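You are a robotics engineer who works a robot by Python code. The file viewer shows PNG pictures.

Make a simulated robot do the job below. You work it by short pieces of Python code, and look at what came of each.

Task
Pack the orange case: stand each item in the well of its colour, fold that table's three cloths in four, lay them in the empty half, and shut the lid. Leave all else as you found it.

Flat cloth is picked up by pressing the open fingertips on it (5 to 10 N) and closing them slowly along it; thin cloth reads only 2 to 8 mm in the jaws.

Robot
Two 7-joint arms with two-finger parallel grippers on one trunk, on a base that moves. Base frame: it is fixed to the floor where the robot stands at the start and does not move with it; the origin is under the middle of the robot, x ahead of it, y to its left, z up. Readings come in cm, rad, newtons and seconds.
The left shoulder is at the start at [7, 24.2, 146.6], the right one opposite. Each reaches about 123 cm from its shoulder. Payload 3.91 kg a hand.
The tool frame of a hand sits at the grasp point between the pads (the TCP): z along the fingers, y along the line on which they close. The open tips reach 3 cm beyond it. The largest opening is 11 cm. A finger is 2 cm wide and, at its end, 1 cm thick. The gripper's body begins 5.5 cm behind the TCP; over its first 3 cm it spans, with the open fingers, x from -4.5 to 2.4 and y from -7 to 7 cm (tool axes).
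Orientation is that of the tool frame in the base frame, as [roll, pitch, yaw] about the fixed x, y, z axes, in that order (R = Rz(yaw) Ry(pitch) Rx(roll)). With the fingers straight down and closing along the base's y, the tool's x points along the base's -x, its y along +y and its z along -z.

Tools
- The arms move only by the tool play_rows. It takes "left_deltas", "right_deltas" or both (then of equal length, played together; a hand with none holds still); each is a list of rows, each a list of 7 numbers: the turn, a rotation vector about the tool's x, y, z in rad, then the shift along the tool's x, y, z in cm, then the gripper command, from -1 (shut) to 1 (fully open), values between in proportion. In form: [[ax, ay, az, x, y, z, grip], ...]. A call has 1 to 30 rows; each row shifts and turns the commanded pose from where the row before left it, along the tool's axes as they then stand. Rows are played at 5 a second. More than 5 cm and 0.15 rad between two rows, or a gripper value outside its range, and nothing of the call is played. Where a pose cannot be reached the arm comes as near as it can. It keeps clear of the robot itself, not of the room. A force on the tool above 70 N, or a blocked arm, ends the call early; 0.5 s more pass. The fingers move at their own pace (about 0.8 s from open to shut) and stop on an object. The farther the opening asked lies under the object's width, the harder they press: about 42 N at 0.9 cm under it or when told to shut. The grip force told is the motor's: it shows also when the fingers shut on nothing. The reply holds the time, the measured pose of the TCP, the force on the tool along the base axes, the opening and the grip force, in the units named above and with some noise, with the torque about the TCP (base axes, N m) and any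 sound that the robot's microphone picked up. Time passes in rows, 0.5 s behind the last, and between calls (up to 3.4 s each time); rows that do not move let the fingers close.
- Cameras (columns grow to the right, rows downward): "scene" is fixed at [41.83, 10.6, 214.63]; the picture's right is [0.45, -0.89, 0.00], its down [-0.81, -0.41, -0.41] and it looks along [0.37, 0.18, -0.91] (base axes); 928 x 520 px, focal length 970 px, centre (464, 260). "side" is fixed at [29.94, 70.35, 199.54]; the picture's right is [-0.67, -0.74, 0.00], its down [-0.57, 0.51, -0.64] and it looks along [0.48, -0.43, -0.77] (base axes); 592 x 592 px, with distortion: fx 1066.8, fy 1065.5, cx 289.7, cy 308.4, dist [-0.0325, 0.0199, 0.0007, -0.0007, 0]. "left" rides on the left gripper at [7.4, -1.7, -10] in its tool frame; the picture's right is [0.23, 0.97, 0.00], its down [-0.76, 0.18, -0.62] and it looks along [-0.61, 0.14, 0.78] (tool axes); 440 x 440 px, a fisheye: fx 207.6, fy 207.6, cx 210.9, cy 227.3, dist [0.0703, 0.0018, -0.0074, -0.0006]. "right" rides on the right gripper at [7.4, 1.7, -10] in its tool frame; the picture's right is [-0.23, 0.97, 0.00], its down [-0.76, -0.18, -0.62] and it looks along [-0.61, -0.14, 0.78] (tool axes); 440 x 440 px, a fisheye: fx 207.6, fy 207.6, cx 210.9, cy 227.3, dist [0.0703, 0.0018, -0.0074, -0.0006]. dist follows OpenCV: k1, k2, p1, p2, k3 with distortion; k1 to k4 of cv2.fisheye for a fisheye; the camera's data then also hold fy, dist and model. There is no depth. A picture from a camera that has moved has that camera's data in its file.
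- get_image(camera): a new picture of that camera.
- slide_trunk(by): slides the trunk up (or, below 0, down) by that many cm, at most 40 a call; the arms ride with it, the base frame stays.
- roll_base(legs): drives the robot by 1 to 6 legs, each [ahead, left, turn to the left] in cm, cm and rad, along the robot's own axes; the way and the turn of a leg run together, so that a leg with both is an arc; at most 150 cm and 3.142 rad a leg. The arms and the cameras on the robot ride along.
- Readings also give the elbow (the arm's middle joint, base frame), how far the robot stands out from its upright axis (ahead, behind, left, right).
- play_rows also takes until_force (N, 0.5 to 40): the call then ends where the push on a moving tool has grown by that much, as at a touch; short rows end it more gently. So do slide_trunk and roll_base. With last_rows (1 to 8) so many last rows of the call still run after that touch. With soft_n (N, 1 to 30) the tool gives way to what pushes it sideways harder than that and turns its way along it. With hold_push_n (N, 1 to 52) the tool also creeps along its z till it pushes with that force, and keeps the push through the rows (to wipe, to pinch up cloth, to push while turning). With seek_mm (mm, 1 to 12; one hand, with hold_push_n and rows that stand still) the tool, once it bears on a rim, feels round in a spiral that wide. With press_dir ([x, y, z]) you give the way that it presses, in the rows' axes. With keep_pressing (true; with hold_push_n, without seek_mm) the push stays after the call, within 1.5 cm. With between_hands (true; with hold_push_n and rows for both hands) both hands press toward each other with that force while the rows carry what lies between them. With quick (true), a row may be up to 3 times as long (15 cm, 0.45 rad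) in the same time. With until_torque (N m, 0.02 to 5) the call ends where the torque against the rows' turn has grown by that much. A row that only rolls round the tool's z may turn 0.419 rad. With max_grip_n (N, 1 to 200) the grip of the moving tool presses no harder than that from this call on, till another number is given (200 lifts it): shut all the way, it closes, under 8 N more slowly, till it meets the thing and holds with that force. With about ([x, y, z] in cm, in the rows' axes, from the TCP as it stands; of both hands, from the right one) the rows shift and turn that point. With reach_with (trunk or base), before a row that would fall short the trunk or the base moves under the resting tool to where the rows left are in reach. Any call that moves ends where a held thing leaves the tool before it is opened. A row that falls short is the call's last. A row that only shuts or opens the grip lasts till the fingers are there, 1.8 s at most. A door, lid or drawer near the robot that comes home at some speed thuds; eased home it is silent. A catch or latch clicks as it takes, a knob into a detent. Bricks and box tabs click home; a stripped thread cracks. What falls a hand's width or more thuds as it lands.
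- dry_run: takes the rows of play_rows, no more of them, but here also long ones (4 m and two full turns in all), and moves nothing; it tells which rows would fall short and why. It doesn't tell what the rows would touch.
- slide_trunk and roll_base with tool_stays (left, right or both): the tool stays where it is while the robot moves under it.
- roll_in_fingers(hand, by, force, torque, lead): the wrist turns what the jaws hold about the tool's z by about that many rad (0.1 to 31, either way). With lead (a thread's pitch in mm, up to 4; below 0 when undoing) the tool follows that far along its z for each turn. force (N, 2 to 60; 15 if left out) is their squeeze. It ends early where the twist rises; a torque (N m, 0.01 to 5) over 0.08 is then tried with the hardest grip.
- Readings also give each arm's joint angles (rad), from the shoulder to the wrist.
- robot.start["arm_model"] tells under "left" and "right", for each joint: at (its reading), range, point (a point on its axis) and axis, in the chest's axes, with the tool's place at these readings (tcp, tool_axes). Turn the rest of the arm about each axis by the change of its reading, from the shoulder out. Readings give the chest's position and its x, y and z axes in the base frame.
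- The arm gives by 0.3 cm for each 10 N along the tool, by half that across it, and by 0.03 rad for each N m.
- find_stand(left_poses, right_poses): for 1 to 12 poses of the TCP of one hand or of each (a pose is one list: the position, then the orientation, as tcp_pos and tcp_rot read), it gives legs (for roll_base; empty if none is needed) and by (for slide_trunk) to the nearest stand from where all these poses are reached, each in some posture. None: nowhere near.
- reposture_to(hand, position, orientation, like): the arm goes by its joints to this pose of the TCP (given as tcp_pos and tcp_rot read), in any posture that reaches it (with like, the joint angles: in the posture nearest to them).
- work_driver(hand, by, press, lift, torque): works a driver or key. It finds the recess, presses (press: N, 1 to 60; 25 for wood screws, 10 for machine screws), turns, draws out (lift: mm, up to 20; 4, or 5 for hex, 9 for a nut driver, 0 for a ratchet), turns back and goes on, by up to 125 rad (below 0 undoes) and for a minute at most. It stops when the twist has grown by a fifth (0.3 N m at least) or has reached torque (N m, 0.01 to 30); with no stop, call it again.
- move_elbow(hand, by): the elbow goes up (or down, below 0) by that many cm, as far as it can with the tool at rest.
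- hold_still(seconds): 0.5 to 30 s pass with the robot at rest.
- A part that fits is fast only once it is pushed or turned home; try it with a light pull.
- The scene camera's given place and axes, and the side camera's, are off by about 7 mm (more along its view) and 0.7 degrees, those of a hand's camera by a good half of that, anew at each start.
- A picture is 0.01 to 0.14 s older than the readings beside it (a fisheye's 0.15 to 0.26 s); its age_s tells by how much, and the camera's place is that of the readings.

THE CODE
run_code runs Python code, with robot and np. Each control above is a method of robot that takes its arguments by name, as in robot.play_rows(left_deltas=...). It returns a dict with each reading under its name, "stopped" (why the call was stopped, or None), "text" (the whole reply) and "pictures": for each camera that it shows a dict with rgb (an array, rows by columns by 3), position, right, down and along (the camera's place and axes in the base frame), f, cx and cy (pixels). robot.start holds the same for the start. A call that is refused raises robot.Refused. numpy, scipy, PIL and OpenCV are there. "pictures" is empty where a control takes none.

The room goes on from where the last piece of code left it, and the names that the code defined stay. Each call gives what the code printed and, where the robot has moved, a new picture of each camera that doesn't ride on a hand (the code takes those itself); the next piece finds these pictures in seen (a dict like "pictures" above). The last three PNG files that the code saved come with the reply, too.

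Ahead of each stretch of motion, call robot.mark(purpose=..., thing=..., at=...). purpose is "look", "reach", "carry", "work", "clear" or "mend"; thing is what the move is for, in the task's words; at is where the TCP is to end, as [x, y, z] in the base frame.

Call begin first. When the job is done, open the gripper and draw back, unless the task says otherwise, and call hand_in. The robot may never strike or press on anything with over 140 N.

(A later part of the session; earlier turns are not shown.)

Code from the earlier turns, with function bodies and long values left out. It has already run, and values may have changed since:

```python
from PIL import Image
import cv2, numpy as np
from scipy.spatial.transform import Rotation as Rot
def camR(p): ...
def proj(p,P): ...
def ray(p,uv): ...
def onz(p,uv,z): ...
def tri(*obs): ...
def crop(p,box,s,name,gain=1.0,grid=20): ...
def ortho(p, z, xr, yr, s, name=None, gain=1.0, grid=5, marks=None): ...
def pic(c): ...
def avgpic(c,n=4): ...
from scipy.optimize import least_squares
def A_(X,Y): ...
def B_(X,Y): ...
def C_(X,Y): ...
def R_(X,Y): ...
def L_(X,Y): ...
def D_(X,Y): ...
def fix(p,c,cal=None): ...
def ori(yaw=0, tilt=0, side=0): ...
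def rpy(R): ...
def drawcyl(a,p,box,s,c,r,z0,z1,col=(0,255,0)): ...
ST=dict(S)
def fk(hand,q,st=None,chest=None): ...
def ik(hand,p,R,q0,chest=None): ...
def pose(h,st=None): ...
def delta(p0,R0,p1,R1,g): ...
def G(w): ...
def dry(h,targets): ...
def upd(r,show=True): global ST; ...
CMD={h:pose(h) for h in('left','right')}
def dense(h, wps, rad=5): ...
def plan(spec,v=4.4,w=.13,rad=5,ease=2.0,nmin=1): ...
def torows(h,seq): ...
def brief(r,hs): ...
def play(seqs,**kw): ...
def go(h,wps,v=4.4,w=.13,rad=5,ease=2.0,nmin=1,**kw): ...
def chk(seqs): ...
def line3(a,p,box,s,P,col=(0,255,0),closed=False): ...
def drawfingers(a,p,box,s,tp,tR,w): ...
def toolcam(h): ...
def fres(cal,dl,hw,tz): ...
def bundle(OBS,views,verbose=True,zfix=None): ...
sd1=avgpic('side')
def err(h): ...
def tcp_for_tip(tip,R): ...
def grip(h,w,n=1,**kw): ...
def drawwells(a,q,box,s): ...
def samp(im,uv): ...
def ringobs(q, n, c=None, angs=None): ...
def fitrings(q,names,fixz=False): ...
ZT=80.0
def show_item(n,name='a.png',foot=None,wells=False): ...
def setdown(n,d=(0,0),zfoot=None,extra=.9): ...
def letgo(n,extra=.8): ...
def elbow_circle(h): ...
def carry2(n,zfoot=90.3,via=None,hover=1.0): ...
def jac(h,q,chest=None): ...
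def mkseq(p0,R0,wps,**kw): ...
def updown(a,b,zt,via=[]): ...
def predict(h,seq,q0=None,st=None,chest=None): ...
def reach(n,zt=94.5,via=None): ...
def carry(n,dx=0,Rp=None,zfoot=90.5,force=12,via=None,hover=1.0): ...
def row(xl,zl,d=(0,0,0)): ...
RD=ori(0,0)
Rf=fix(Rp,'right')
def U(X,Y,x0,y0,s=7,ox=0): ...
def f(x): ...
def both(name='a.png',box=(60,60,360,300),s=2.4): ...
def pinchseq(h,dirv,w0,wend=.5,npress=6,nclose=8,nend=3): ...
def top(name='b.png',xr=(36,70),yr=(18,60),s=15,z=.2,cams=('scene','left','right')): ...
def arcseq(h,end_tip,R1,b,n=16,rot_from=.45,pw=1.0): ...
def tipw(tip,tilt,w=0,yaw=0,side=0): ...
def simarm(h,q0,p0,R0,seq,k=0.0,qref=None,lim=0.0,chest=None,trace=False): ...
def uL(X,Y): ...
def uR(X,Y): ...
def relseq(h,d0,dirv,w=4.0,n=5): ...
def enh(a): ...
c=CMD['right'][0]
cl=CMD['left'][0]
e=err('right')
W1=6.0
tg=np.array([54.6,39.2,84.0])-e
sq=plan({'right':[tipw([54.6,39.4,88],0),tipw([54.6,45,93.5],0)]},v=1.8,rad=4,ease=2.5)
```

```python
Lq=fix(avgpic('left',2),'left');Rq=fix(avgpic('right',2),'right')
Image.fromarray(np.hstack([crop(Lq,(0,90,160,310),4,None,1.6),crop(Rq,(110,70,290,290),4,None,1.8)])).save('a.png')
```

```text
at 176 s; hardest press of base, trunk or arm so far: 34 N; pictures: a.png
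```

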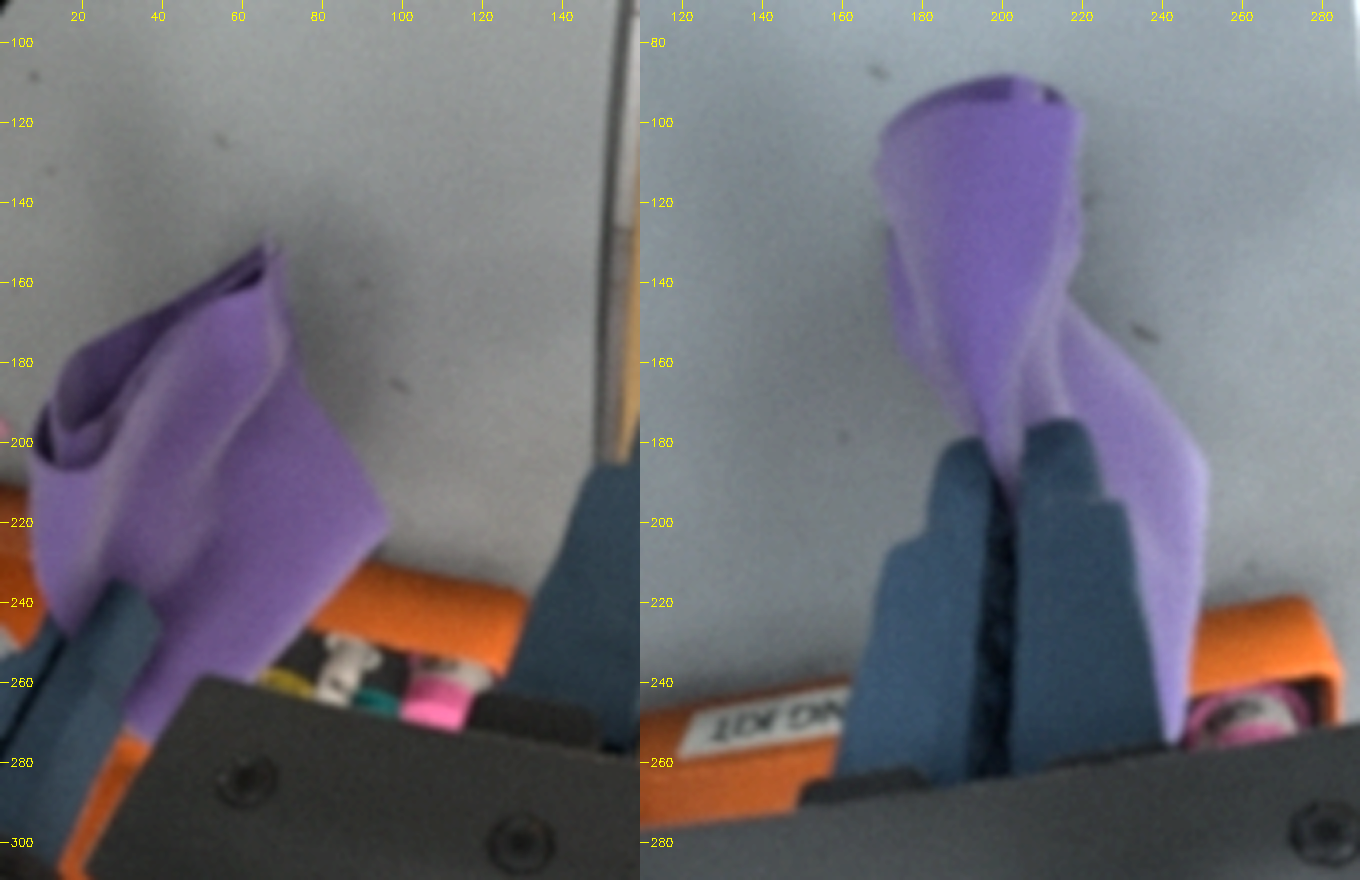

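```python
sq=plan({'right':[tipw([54.6,44.0,91.3],0,side=3),tipw([54.6,37.5,84.6],0,side=25),tipw([54.6,33.0,82.3],0,side=40)]},v=1.6,w=.09,rad=3,ease=2);print(len(sq['right']),chk(sq),predict('right',sq['right']))
robot.mark(purpose='work',thing='purple cloth, second fold',at=sq['right'][-1][0].tolist())
r=play(sq)
Lq,Rq=both('a.png',box=(0,40,440,300),s=1.65)
top(xr=(40,70),z=.5)
```

```text
14 every row is in reach {'el_ymin': np.float64(-26.1), 'el_zmin': np.float64(107.2), 'wr_ymin': np.float64(18.3), 'el': array([ 31.89, -26.05, 107.48]), 'wr': array([53.63, 18.31, 99.39]), 'q': array([ 0.55,  0.61, -1.27,  1.85,  1.05, -0.83,  1.01]), 'margin': np.float64(0.31)}
right pos [54.62 31.01 84.29] err [ 0.02 -0.06 -0.31] rot err [-0.09 -0.    0.09] F [-0.7, 0.5, -0.1] open 0.28 gF 41.2 elbow [32.2, -25.7, 107.3] q [0.546, 0.599, -1.271, 1.843, 1.045, -0.838, 1.007]
  stopped: None ['t: 178.9', "right joints allow a turn about the tool's z of: [2.618, -6.283]", 'hardest press of base, trunk or arm so far: 34 N', 'stops so far: 1'] chest z 146.58
at 179 s; hardest press of base, trunk or arm so far: 34 N; pictures: scene, side, a.png, b.png
```

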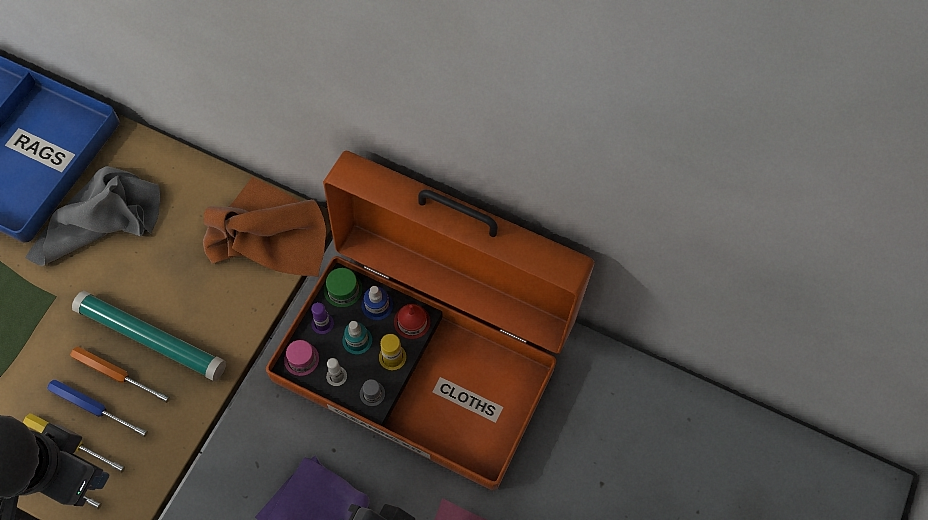

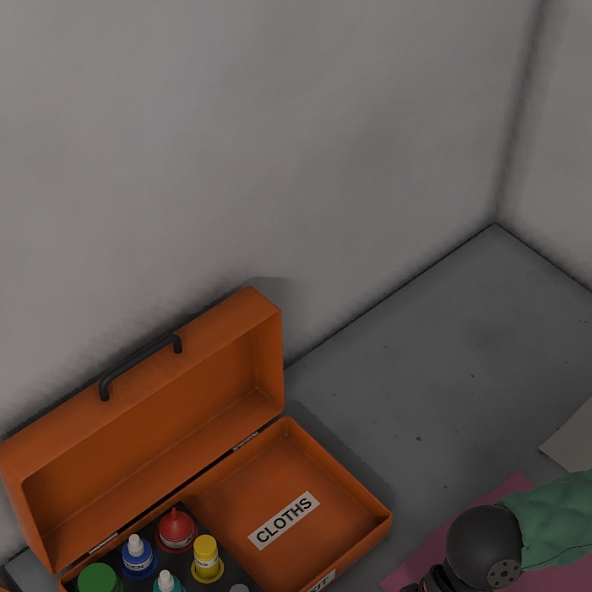

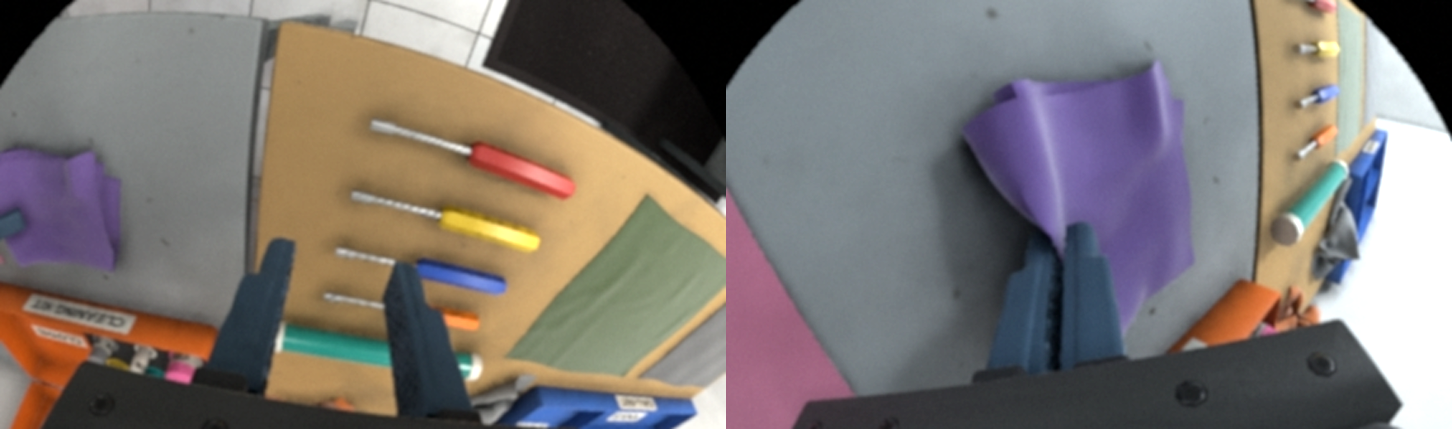

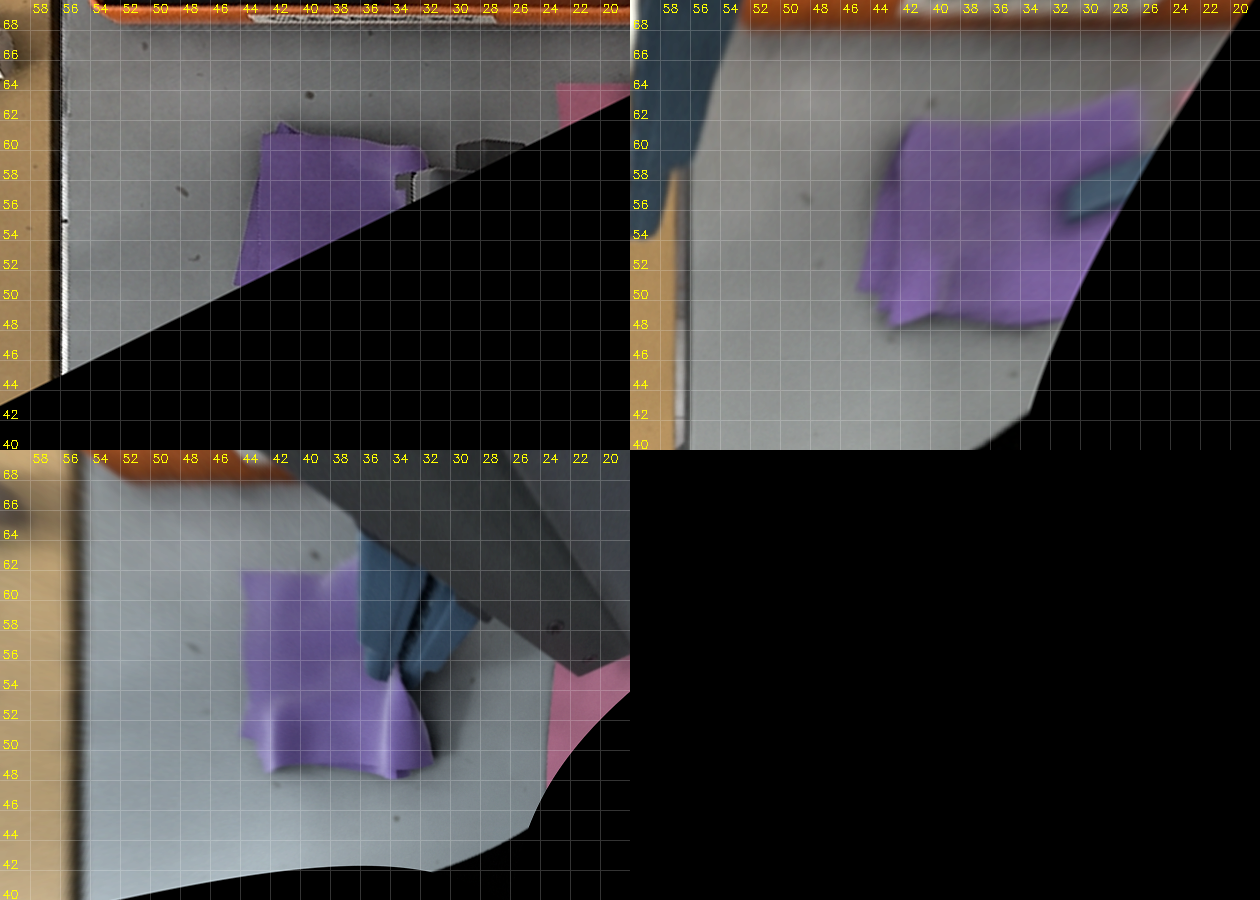

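```python
def elbow_circle(h,j=4,steps=np.arange(0,-1.7,-.2)):
    q=np.array(ST[h+'_joint angles']);p,R,pts=fk(h,q);x=q.copy();out=[]
    for dq in steps:
        def f(x):
            a,B,_=fk(h,x);return np.r_[a-p,30*Rot.from_matrix(B@R.T).as_rotvec(),30*(x[1]-q[1]-dq/2)]
        x=least_squares(f,x).x;print(x,fk(h,x)[2][3]);out.append(x)
    return out
QS=elbow_circle('right')
```

```text
[ 0.55  0.6  -1.27  1.84  1.04 -0.84  1.01] [ 31.89 -25.93 107.33]
[ 0.31  0.5  -0.96  1.84  0.97 -1.04  0.85] [ 23.64 -21.58 100.65]
[ 0.18  0.4  -0.77  1.84  0.91 -1.18  0.74] [ 18.41 -16.99  97.07]
[ 0.09  0.3  -0.63  1.84  0.84 -1.29  0.64] [ 14.4  -12.2   94.77]
[ 0.02  0.2  -0.51  1.84  0.78 -1.38  0.55] [11.19 -7.26 93.33]
[-0.03  0.1  -0.41  1.84  0.71 -1.46  0.46] [ 8.64 -2.22 92.58]
[-0.07 -0.   -0.32  1.84  0.63 -1.53  0.37] [ 6.67  2.87 92.43]
[-0.09 -0.1  -0.24  1.84  0.56 -1.59  0.28] [ 5.24  7.95 92.81]
[-0.11 -0.2  -0.15  1.84  0.48 -1.65  0.18] [ 4.31 12.99 93.69]
at 179 s; hardest press of base, trunk or arm so far: 34 N; pictures: none, as the robot has not moved
```

```python
def yw(h): return 90 if h=='right' else -90
def tipx(h,tip,lean=0,w=0): return tipw(tip,0,w,yaw=yw(h),side=(-lean if h=='right' else lean))
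print(tipx('right',[0,0,0],40)[1][:,2],tipx('left',[0,0,0],40)[1][:,2])
test={'right':[tipw([54.6,29,87],0,3,side=30),tipx('right',[52,2.3,88],0,5),tipx('right',[52,2.3,80.2],0,5),tipx('right',[58,2.3,94],0),tipx('right',[47,2.3,82],40),tipw([53,11,88],0),tipw([53,11,80.3],0),tipw([53,28,93],0),tipw([53,17,82],0,side=40)]}
sq=plan(test)
for k in(2,3,4,5,6): print(k,predict('right',sq['right'],q0=QS[k]))
sq=plan({'left':[tipx('left',[52,19.3,90],0,5),tipx('left',[52,19.3,80.2],0,5),tipx('left',[58,19.3,94],0),tipx('left',[47,19.3,82],40)]});print(predict('left',sq['left']))
ortho(Rq,ZT+.2,(36,70),(-10,30),15,'a.png',1.6,2)
```

```text
[ 0.64 -0.   -0.77] [ 0.64  0.   -0.77]
2 {'el_ymin': np.float64(-42.1), 'el_zmin': np.float64(95.5), 'wr_ymin': np.float64(1.8), 'el': array([  7.12, -19.33,  96.59]), 'wr': array([52.16,  2.39, 99.06]), 'q': array([-0.06,  0.42, -0.38,  1.92,  0.99, -1.36,  0.44]), 'margin': np.float64(0.04)}
3 {'el_ymin': np.float64(-41.0), 'el_zmin': np.float64(93.8), 'wr_ymin': np.float64(1.8), 'el': array([  4.8 , -13.17,  94.47]), 'wr': array([52.16,  2.39, 99.06]), 'q': array([-0.11,  0.29, -0.25,  1.92,  0.91, -1.48,  0.36]), 'margin': np.float64(0.0)}
4 {'el_ymin': np.float64(-39.7), 'el_zmin': np.float64(93.1), 'wr_ymin': np.float64(1.8), 'el': array([  4.85, -13.35,  94.52]), 'wr': array([52.16,  2.39, 99.06]), 'q': array([-0.11,  0.3 , -0.26,  1.92,  0.92, -1.48,  0.36]), 'margin': np.float64(0.0)}
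5 {'el_ymin': np.float64(-38.0), 'el_zmin': np.float64(92.5), 'wr_ymin': np.float64(1.8), 'el': array([  4.85, -13.35,  94.52]), 'wr': array([52.16,  2.39, 99.06]), 'q': array([-0.11,  0.3 , -0.26,  1.92,  0.92, -1.48,  0.36]), 'margin': np.float64(0.0)}
6 {'el_ymin': np.float64(-35.9), 'el_zmin': np.float64(92.4), 'wr_ymin': np.float64(1.8), 'el': array([ 4.5 , 17.12, 94.74]), 'wr': array([52.16,  2.39, 99.07]), 'q': array([-0.11, -0.31,  0.23,  1.92,  0.43, -1.89, -0.15]), 'margin': np.float64(0.0)}
{'el_ymin': np.float64(66.8), 'el_zmin': np.float64(104.3), 'wr_ymin': np.float64(18.8), 'el': array([ 34.7 ,  68.56, 104.27]), 'wr': array([32.03, 18.84, 99.12]), 'q': array([ 0.59,  0.41, -1.68,  2.  , -0.15, -1.6 ,  0.09]), 'margin': np.float64(0.19)}
at 179 s; hardest press of base, trunk or arm so far: 34 N; pictures: a.png
```

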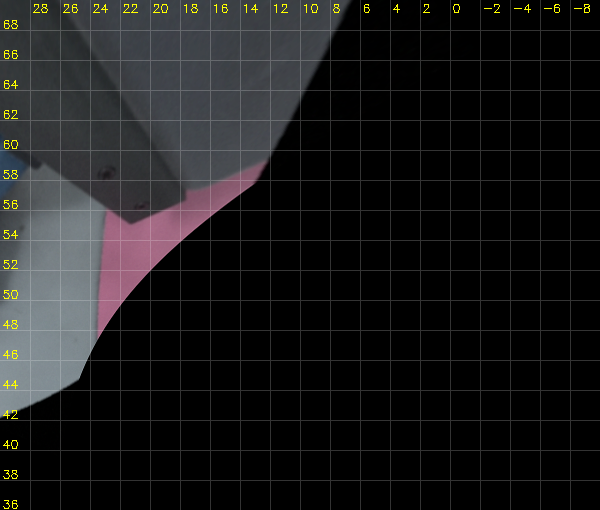

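```python
def trace(h,wps,q0=None,st=None,chest=None):
    q=ST[h+'_joint angles'] if q0 is None else q0;sv=CMD[h];cur=st or CMD[h]
    for w in wps:
        CMD[h]=cur;s=plan({h:[w]})[h];pr=predict(h,s,q0=q,st=cur,chest=chest);q=pr['q'];cur=(s[-1][0],s[-1][1])
        print('   tip',cur[0]+3*cur[1][:,2],'elbow',pr['el'],'ymin',pr['el_ymin'],'q',q,'m',pr['margin'])
    CMD[h]=sv;return q,cur
def tipx(h,tip,lean=0,w=0,yaw=None):
    y=yw(h) if yaw is None else yaw;return tipw(tip,0,w,yaw=y,side=(-lean if y>0 else lean))
for y in(90,-90):
    print('yaw',y)
    trace('right',[tipw([54.6,29,87],0,3,side=30),tipx('right',[52,2.3,86],0,5,y),tipx('right',[52,2.3,80.2],0,5,y),tipx('right',[58,2.3,93],15,0,y),tipx('right',[47,2.3,82],40,0,y),tipw([53,11,86],0),tipw([53,11,80.3],0),tipw([53,28,93],8),tipw([53,17,82],0,side=40)],q0=QS[5])
```

```text
yaw 90
   tip [54.6 29.  87. ] elbow [10.92 -4.73 92.95] ymin -4.7 q [ 0.02  0.15 -0.44  1.96  0.6  -1.63  0.58] m 0.37
   tip [52.   2.3 86. ] elbow [ 17.23 -35.04 108.05] ymin -35.0 q [ 0.2   0.79 -0.74  2.09  0.7  -1.62 -0.7 ] m 0.28
   tip [52.   2.3 80.2] elbow [ 16.29 -33.9  106.76] ymin -34.9 q [ 0.17  0.76 -0.78  2.    0.65 -1.54 -0.73] m 0.4
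   tip [58.   2.3 93. ] elbow [ 18.84 -35.86 109.34] ymin -35.9 q [ 0.24  0.81 -0.71  2.17  0.56 -1.56 -0.68] m 0.34
   tip [47.   2.3 82. ] elbow [  2.94 -37.63 109.31] ymin -38.0 q [-0.17  0.86 -0.77  2.2  -0.22 -1.08 -0.39] m 0.29
   tip [53. 11. 86.] elbow [ 7.36 -5.92 92.93] ymin -37.0 q [-0.05  0.16 -0.3   2.06  0.15 -1.95  0.36] m 0.06
   tip [53.  11.  80.3] elbow [ 5.87 -6.12 92.96] ymin -6.1 q [-0.08  0.16 -0.3   1.96  0.13 -1.83  0.35] m 0.08
   tip [53. 28. 93.] elbow [10.65  4.43 92.64] ymin -5.5 q [ 0.01 -0.02 -0.54  2.08 -0.09 -1.98  0.5 ] m 0.03
   tip [53. 17. 82.] elbow [ 2.57  0.09 92.58] ymin 0.1 q [-0.15  0.03 -0.04  1.92  0.73 -1.69  0.16] m 0.05
yaw -90
   tip [54.6 29.  87. ] elbow [10.92 -4.73 92.95] ymin -4.7 q [ 0.02  0.15 -0.44  1.96  0.6  -1.63  0.58] m 0.37
   tip [52.   2.3 86. ] elbow [ 3.58  0.98 92.5 ] ymin -4.7 q [-0.13  0.01 -0.01  2.09  0.01 -1.96  1.59] m 0.05
   tip [52.   2.3 80.2] elbow [ 2.02  0.97 92.61] ymin 1.0 q [-0.16  0.01 -0.01  2.    0.01 -1.83  1.59] m 0.07
   tip [58.   2.3 93. ] elbow [ 6.46  0.96 92.42] ymin 1.0 q [-0.07  0.01 -0.01  2.17  0.01 -1.83  1.59] m 0.17
   tip [47.   2.3 82. ] elbow [-18.06   0.81  98.34] ymin 0.8 q [-0.54  0.02 -0.01  2.2  -0.01 -0.95  1.59] m 0.24
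   tip [53. 11. 86.] elbow [ 14.48 -20.85  97.88] ymin -20.8 q [ 0.09  0.47 -0.58  2.06  0.45 -1.84  0.73] m 0.17
   tip [53.  11.  80.3] elbow [ 13.17 -20.56  97.56] ymin -20.8 q [ 0.07  0.46 -0.6   1.96  0.42 -1.73  0.7 ] m 0.19
   tip [53. 28. 93.] elbow [20.19 -8.21 95.06] ymin -19.9 q [ 0.21  0.23 -0.77  2.08  0.22 -1.96  0.87] m 0.05
   tip [53. 17. 82.] elbow [  6.7  -18.39  96.2 ] ymin -18.4 q [-0.07  0.4  -0.36  1.92  0.98 -1.38  0.43] m 0.09
at 179 s; hardest press of base, trunk or arm so far: 34 N; pictures: none, as the robot has not moved
```

```python
robot.mark(purpose='clear',thing='purple cloth (elbow tucked away from the wall first)',at=[54.6,27,89])
r=upd(robot.move_elbow(hand='right',by=-12.5),False);brief(r,['right'])
CMD['right']=(pose('right')[0],CMD['right'][1])
t0=CMD['right'][0]+3*CMD['right'][1][:,2];print(t0)
seq=[tipw(t0+[0,0,.1],0,1.5,side=40),tipw(t0+[0,0,.3],0,2.4,side=40),tipw(t0+[0,0,.3],0,2.4,side=40),tipw(t0+[0,-.8,.5],0,2.6,side=40),tipw(t0+[0,-2.2,1.0],0,2.6,side=40),tipw(t0+[0,-3.8,2.2],0,2.8,side=38),tipw(t0+[0,-5.2,4],0,3,side=33),tipw(t0+[0,-6,5.3],0,3,side=28)]
sq={'right':seq};pr=predict('right',seq);print(chk(sq),pr)
assert pr['el_ymin']>-23
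r=play(sq)
Lq,Rq=both('a.png',box=(0,40,440,300),s=1.65)
top(xr=(40,70),z=.7)
```

```text
right pos [54.55 31.08 84.37] err [-0.05  0.01 -0.23] rot err [-0.09  0.11  0.09] F [-0.7, 0.9, 0.0] open 0.28 gF 41.8 elbow [15.7, -13.3, 95.3] q [0.112, 0.325, -0.663, 1.841, 0.862, -1.26, 0.668]
  stopped: None ['t: 180.9', 'hardest press of base, trunk or arm so far: 34 N', 'stops so far: 1'] chest z 146.57
[54.55 33.01 82.07]
every row is in reach {'el_ymin': np.float64(-17.4), 'el_zmin': np.float64(95.4), 'wr_ymin': np.float64(15.2), 'el': array([ 18.11, -17.43,  97.31]), 'wr': array([ 53.77,  16.25, 107.33]), 'q': array([ 0.17,  0.41, -0.67,  1.98,  0.78, -1.48,  0.82]), 'margin': np.float64(0.53)}
right pos [54.54 25.54 89.94] err [-0.01 -0.06 -0.08] rot err [-0.12 -0.11 -0.09] F [-0.6, 0.5, -0.1] open 3.08 gF 0.1 elbow [18.4, -17.5, 97.3] q [0.169, 0.408, -0.679, 1.986, 0.773, -1.471, 0.822]
  stopped: None ['t: 183.2', "right joints allow a turn about the tool's z of: [2.269, -5.411]", 'hardest press of base, trunk or arm so far: 34 N', 'stops so far: 1'] chest z 146.56
at 183 s; hardest press of base, trunk or arm so far: 34 N; pictures: scene, side, a.png, b.png
```

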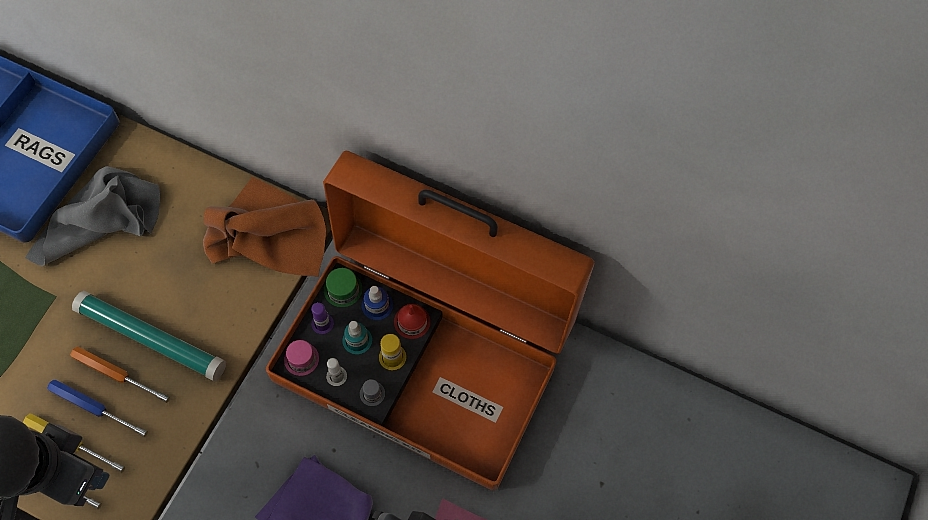

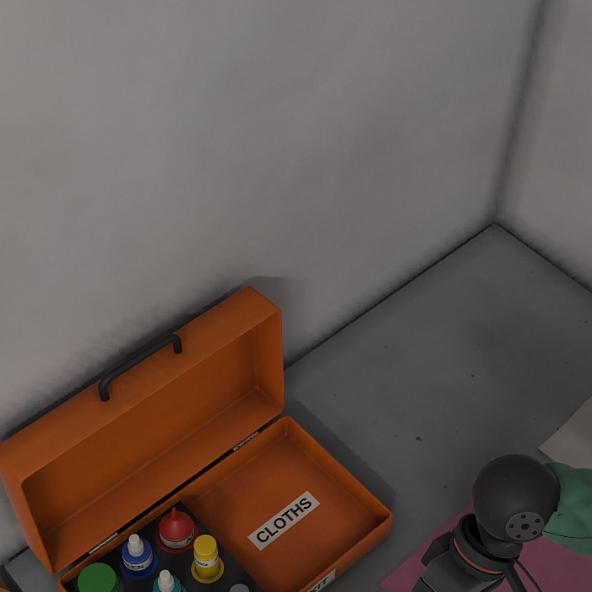

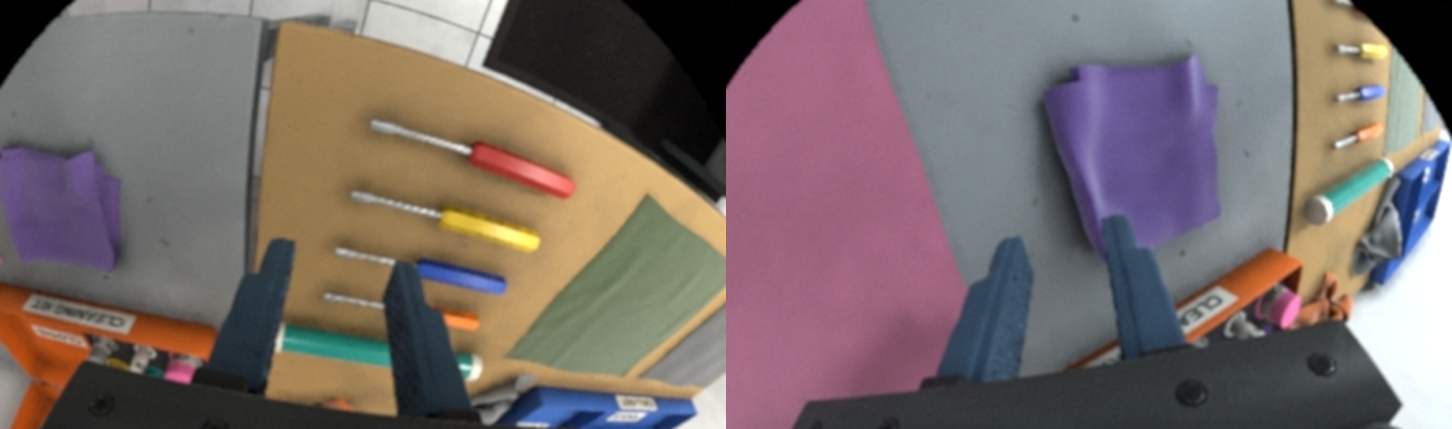

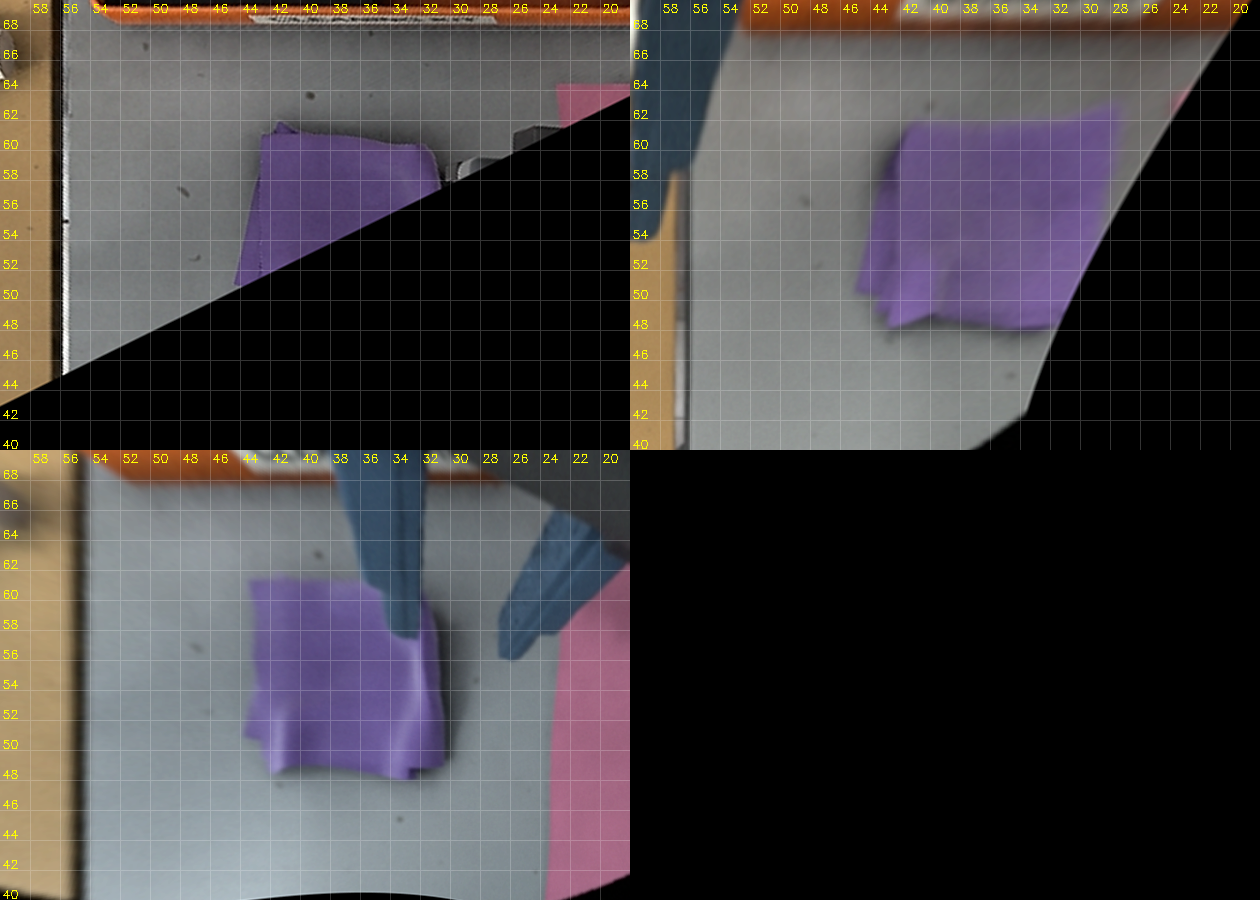

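```python
Image.fromarray(np.hstack([ortho(Rf,ZT+.15,(36,68),(-6,26),20,gain=1.7,grid=2),ortho(fix(sd1,'side'),ZT+.15,(36,68),(-6,26),20,gain=1.6,grid=2)])).save('a.png')
```

```text
at 183 s; hardest press of base, trunk or arm so far: 34 N; pictures: a.png
```

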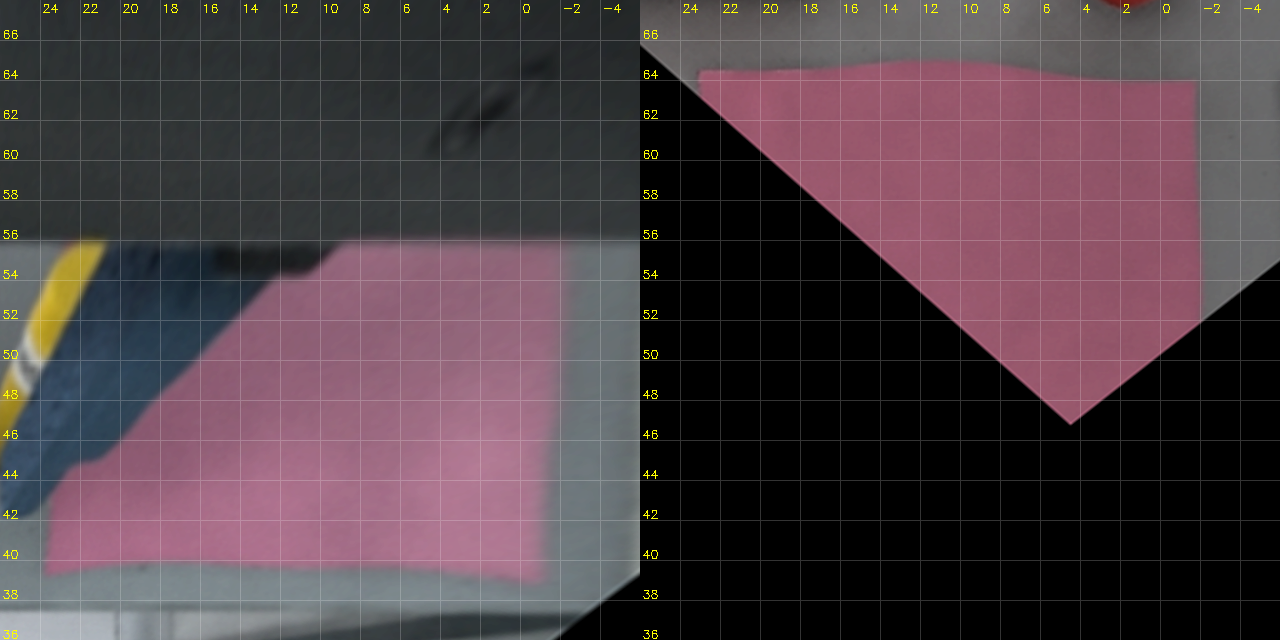

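```python
W2=5.0
def tipx(h,tip,lean=0,w=0): return tipw(tip,0,w,yaw=-90,side=lean)
def corr(h,w): return (w[0]-err(h),)+tuple(w[1:])
spec={'right':[corr('right',tipx('right',[51.65,1.4,85.5],0,W2)),corr('right',tipx('right',[51.65,1.4,80.65],0,W2))],'left':[corr('left',tipx('left',[52.1,19.8,86.5],0,W2)),corr('left',tipx('left',[52.1,19.8,80.65],0,W2))]}
sq=plan(spec,rad=3.5,ease=2.5);print(len(sq['right']),chk(sq))
for h in sq: print(h,predict(h,sq[h]))
trace('right',[tipx('right',[51.65,1.4,85.5]),tipx('right',[51.65,1.4,80.2]),tipx('right',[58,1.4,93],5),tipx('right',[47,1.4,82],40),tipx('right',[52,-9,86]),tipx('right',[52,-9,80.2]),tipx('right',[52,9,80.2]),tipx('right',[52,-9.5,80.2]),tipx('right',[58,-9.5,93],5),tipx('right',[47,-9.5,82],40)]);
```

```text
17 every row is in reach
right {'el_ymin': np.float64(-19.0), 'el_zmin': np.float64(95.5), 'wr_ymin': np.float64(1.0), 'el': array([  4.35, -16.48,  95.56]), 'wr': array([ 50.65,   1.  , 103.15]), 'q': array([-0.12,  0.36, -0.26,  2.01,  0.32, -1.78,  1.96]), 'margin': np.float64(0.16)}
left {'el_ymin': np.float64(67.4), 'el_zmin': np.float64(105.8), 'wr_ymin': np.float64(19.3), 'el': array([ 37.57,  67.4 , 105.81]), 'wr': array([ 51.15,  19.28, 103.29]), 'q': array([ 0.63,  0.39, -1.38,  1.83,  0.69, -1.58, -0.23]), 'margin': np.float64(0.19)}
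   tip [51.65  1.4  85.5 ] elbow [  5.47 -16.82  95.65] ymin -19.0 q [-0.09  0.37 -0.24  2.09  0.35 -1.88  1.97] m 0.13
   tip [51.65  1.4  80.2 ] elbow [  4.24 -16.49  95.57] ymin -16.8 q [-0.12  0.36 -0.26  2.    0.32 -1.77  1.96] m 0.14
   tip [58.   1.4 93. ] elbow [ 12.33 -16.31  95.79] ymin -16.5 q [ 0.04  0.35 -0.23  2.11  0.36 -1.95  1.97] m 0.06
   tip [47.   1.4 82. ] elbow [-14.58 -17.6  100.51] ymin -18.6 q [-0.5   0.38 -0.22  2.2  -0.1  -0.97  2.06] m 0.11
   tip [52. -9. 86.] elbow [  4.44 -25.8   99.9 ] ymin -25.8 q [-0.13  0.54 -0.15  2.07  0.53 -1.8   1.95] m 0.21
   tip [52.  -9.  80.2] elbow [  3.46 -24.84  99.4 ] ymin -25.7 q [-0.15  0.52 -0.18  1.98  0.49 -1.69  1.92] m 0.23
   tip [52.   9.  80.2] elbow [  7.24 -14.53  94.88] ymin -24.2 q [-0.06  0.33 -0.4   1.99  0.29 -1.79  2.08] m 0.22
   tip [52.  -9.5 80.2] elbow [  3.4  -25.2   99.61] ymin -25.2 q [-0.15  0.53 -0.17  1.97  0.49 -1.69  1.92] m 0.23
   tip [58.  -9.5 93. ] elbow [ 10.18 -26.14 100.2 ] ymin -26.1 q [-0.    0.55 -0.13  2.09  0.55 -1.85  1.95] m 0.16
   tip [47.  -9.5 82. ] elbow [-16.49 -22.01 103.57] ymin -26.4 q [-0.57  0.45 -0.02  2.17  0.14 -0.88  1.93] m 0.21
at 183 s; hardest press of base, trunk or arm so far: 34 N; pictures: scene, side
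```

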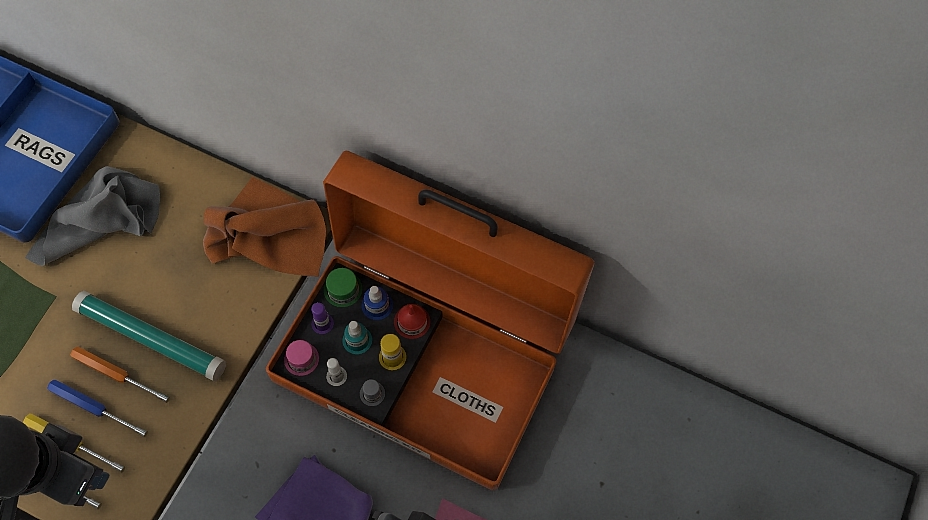

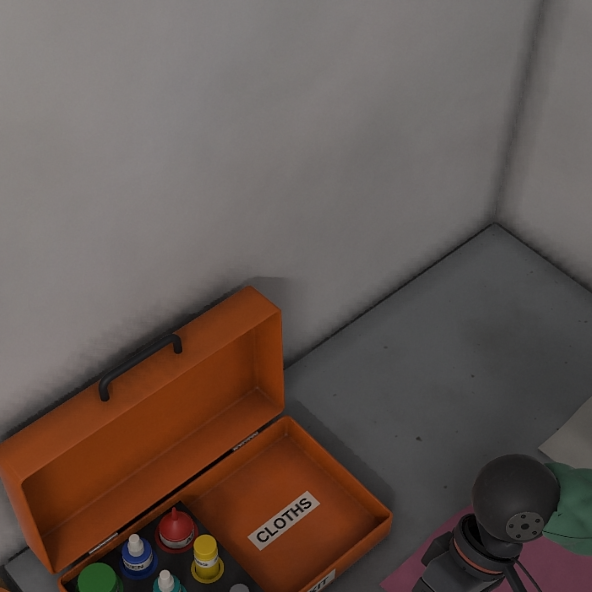

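```python
robot.mark(purpose='reach',thing='pink cloth, middle line',at=[51.65,1.4,83.2])
r=play(sq)
Lq,Rq=both('a.png',box=(0,40,440,300),s=1.65)
Image.fromarray(np.hstack([ortho(Lq,ZT+.15,(36,68),(-6,30),18,gain=1.5,grid=2),ortho(Rq,ZT+.15,(36,68),(-6,30),18,gain=1.7,grid=2)])).save('b.png')
```

```text
right pos [51.63  1.46 83.62] err [-0.03  0.   -0.11] rot err [ 0.11 -0.09  0.01] F [0.0, 0.2, -0.1] open 4.9 gF 0.1 elbow [4.6, -15.8, 95.4] q [-0.117, 0.349, -0.255, 2.014, 0.309, -1.787, 1.951]
left pos [52.08 19.79 83.64] err [ 0.05 -0.03 -0.33] rot err [0.23 0.21 0.01] F [0.2, -0.2, 0.4] open 4.87 gF 0.0 elbow [37.7, 67.9, 105.6] q [0.63, 0.396, -1.374, 1.829, 0.689, -1.578, -0.232]
  stopped: None ['t: 187.8', "left joints allow a turn about the tool's z of: [3.316, -3.665]", "right joints allow a turn about the tool's z of: [1.571, -5.76]", 'hardest press of base, trunk or arm so far: 34 N', 'stops so far: 1'] chest z 146.56
at 188 s; hardest press of base, trunk or arm so far: 34 N; pictures: scene, side, a.png, b.png
```

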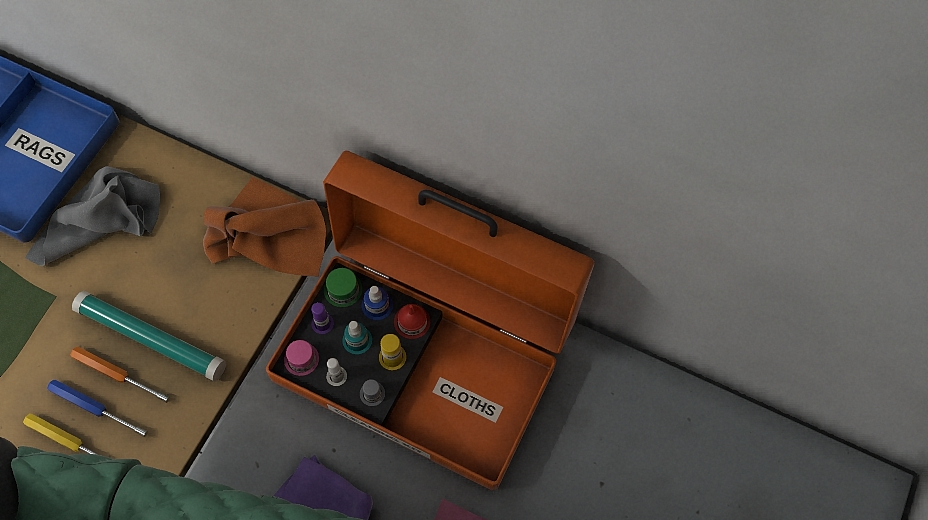

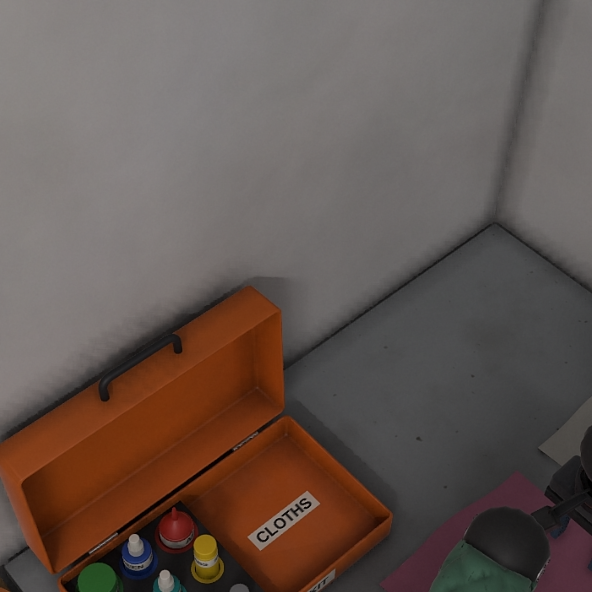

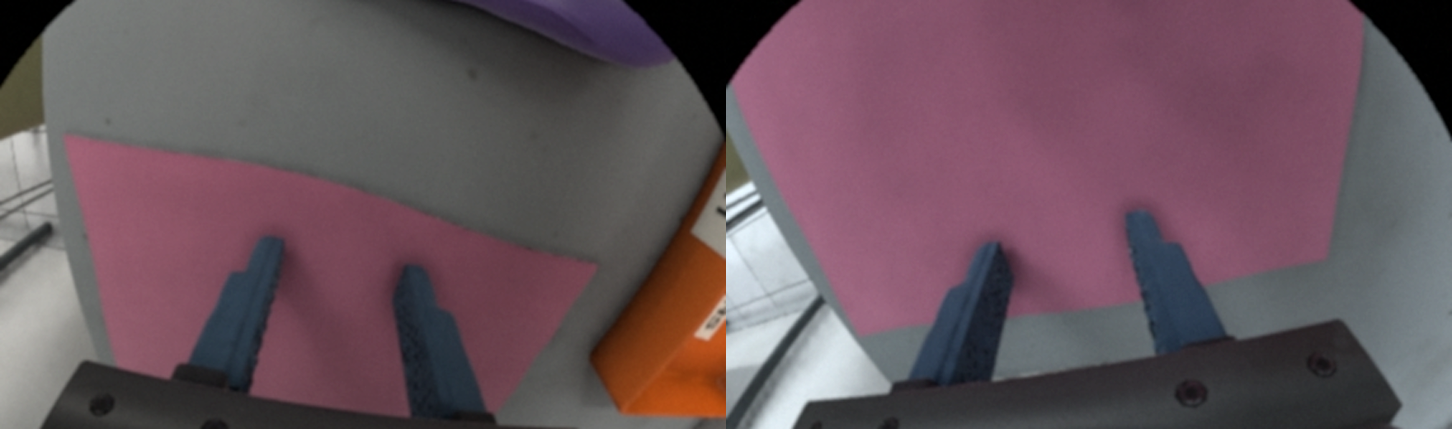

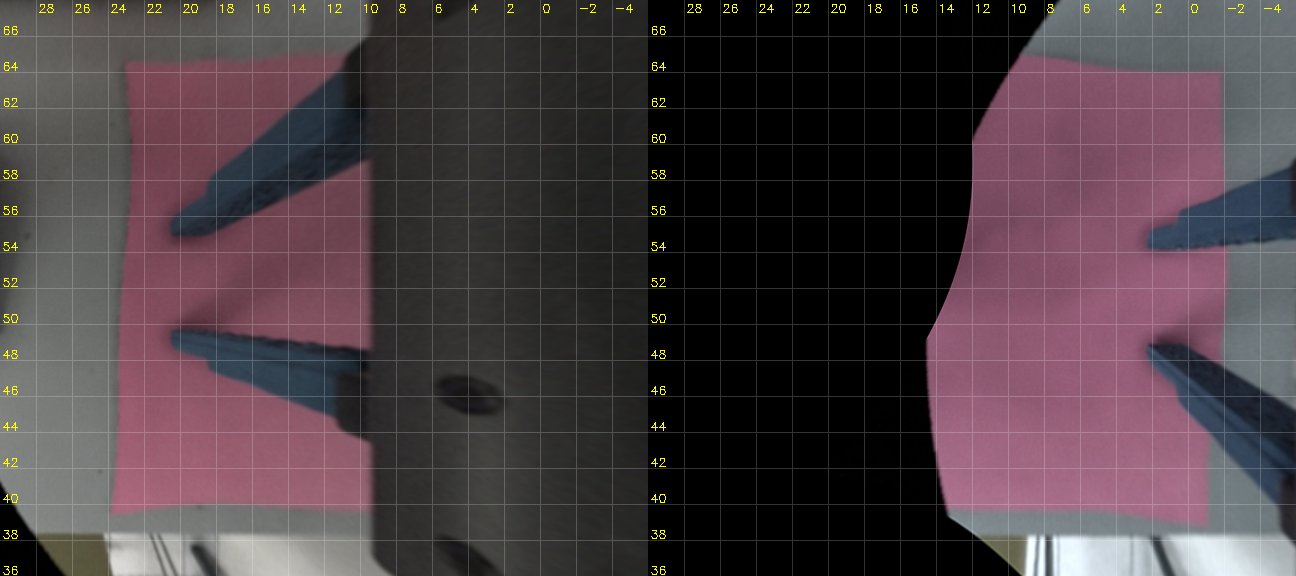

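```python
sq={h:pinchseq(h,[0,0,0],W2,wend=1.3,npress=4,nclose=5,nend=2) for h in('left','right')}
robot.mark(purpose='work',thing='pink cloth (pinch up middle line)',at=[51.65,1.4,83.2])
r=play(sq,hold_push_n=7)
Lq,Rq=both('a.png',box=(0,40,440,300),s=1.65)
Image.fromarray(np.hstack([ortho(Lq,ZT+.15,(36,68),(-6,30),18,gain=1.5,grid=2),ortho(Rq,ZT+.15,(36,68),(-6,30),18,gain=1.7,grid=2)])).save('b.png')
```

```text
left pos [52.04 19.72 83.13] err [ 0.01 -0.1  -0.84] rot err [-0.17 -0.21  0.01] F [0.7, -1.8, 5.6] open 0.21 gF 41.7 elbow [37.5, 67.8, 105.4] q [0.625, 0.396, -1.375, 1.822, 0.681, -1.564, -0.236]
right pos [51.72  1.54 83.16] err [ 0.06  0.08 -0.57] rot err [ 0.29 -0.09  0.18] F [0.4, 0.7, 8.2] open 0.21 gF 42.2 elbow [4.6, -15.6, 95.3] q [-0.117, 0.344, -0.255, 2.004, 0.309, -1.777, 1.943]
  stopped: None ['t: 192.0', "left joints allow a turn about the tool's z of: [3.316, -3.491]", "right joints allow a turn about the tool's z of: [1.571, -5.76]", 'hardest press of base, trunk or arm so far: 34 N', 'stops so far: 1'] chest z 146.56
at 192 s; hardest press of base, trunk or arm so far: 34 N; pictures: scene, side, a.png, b.png
```

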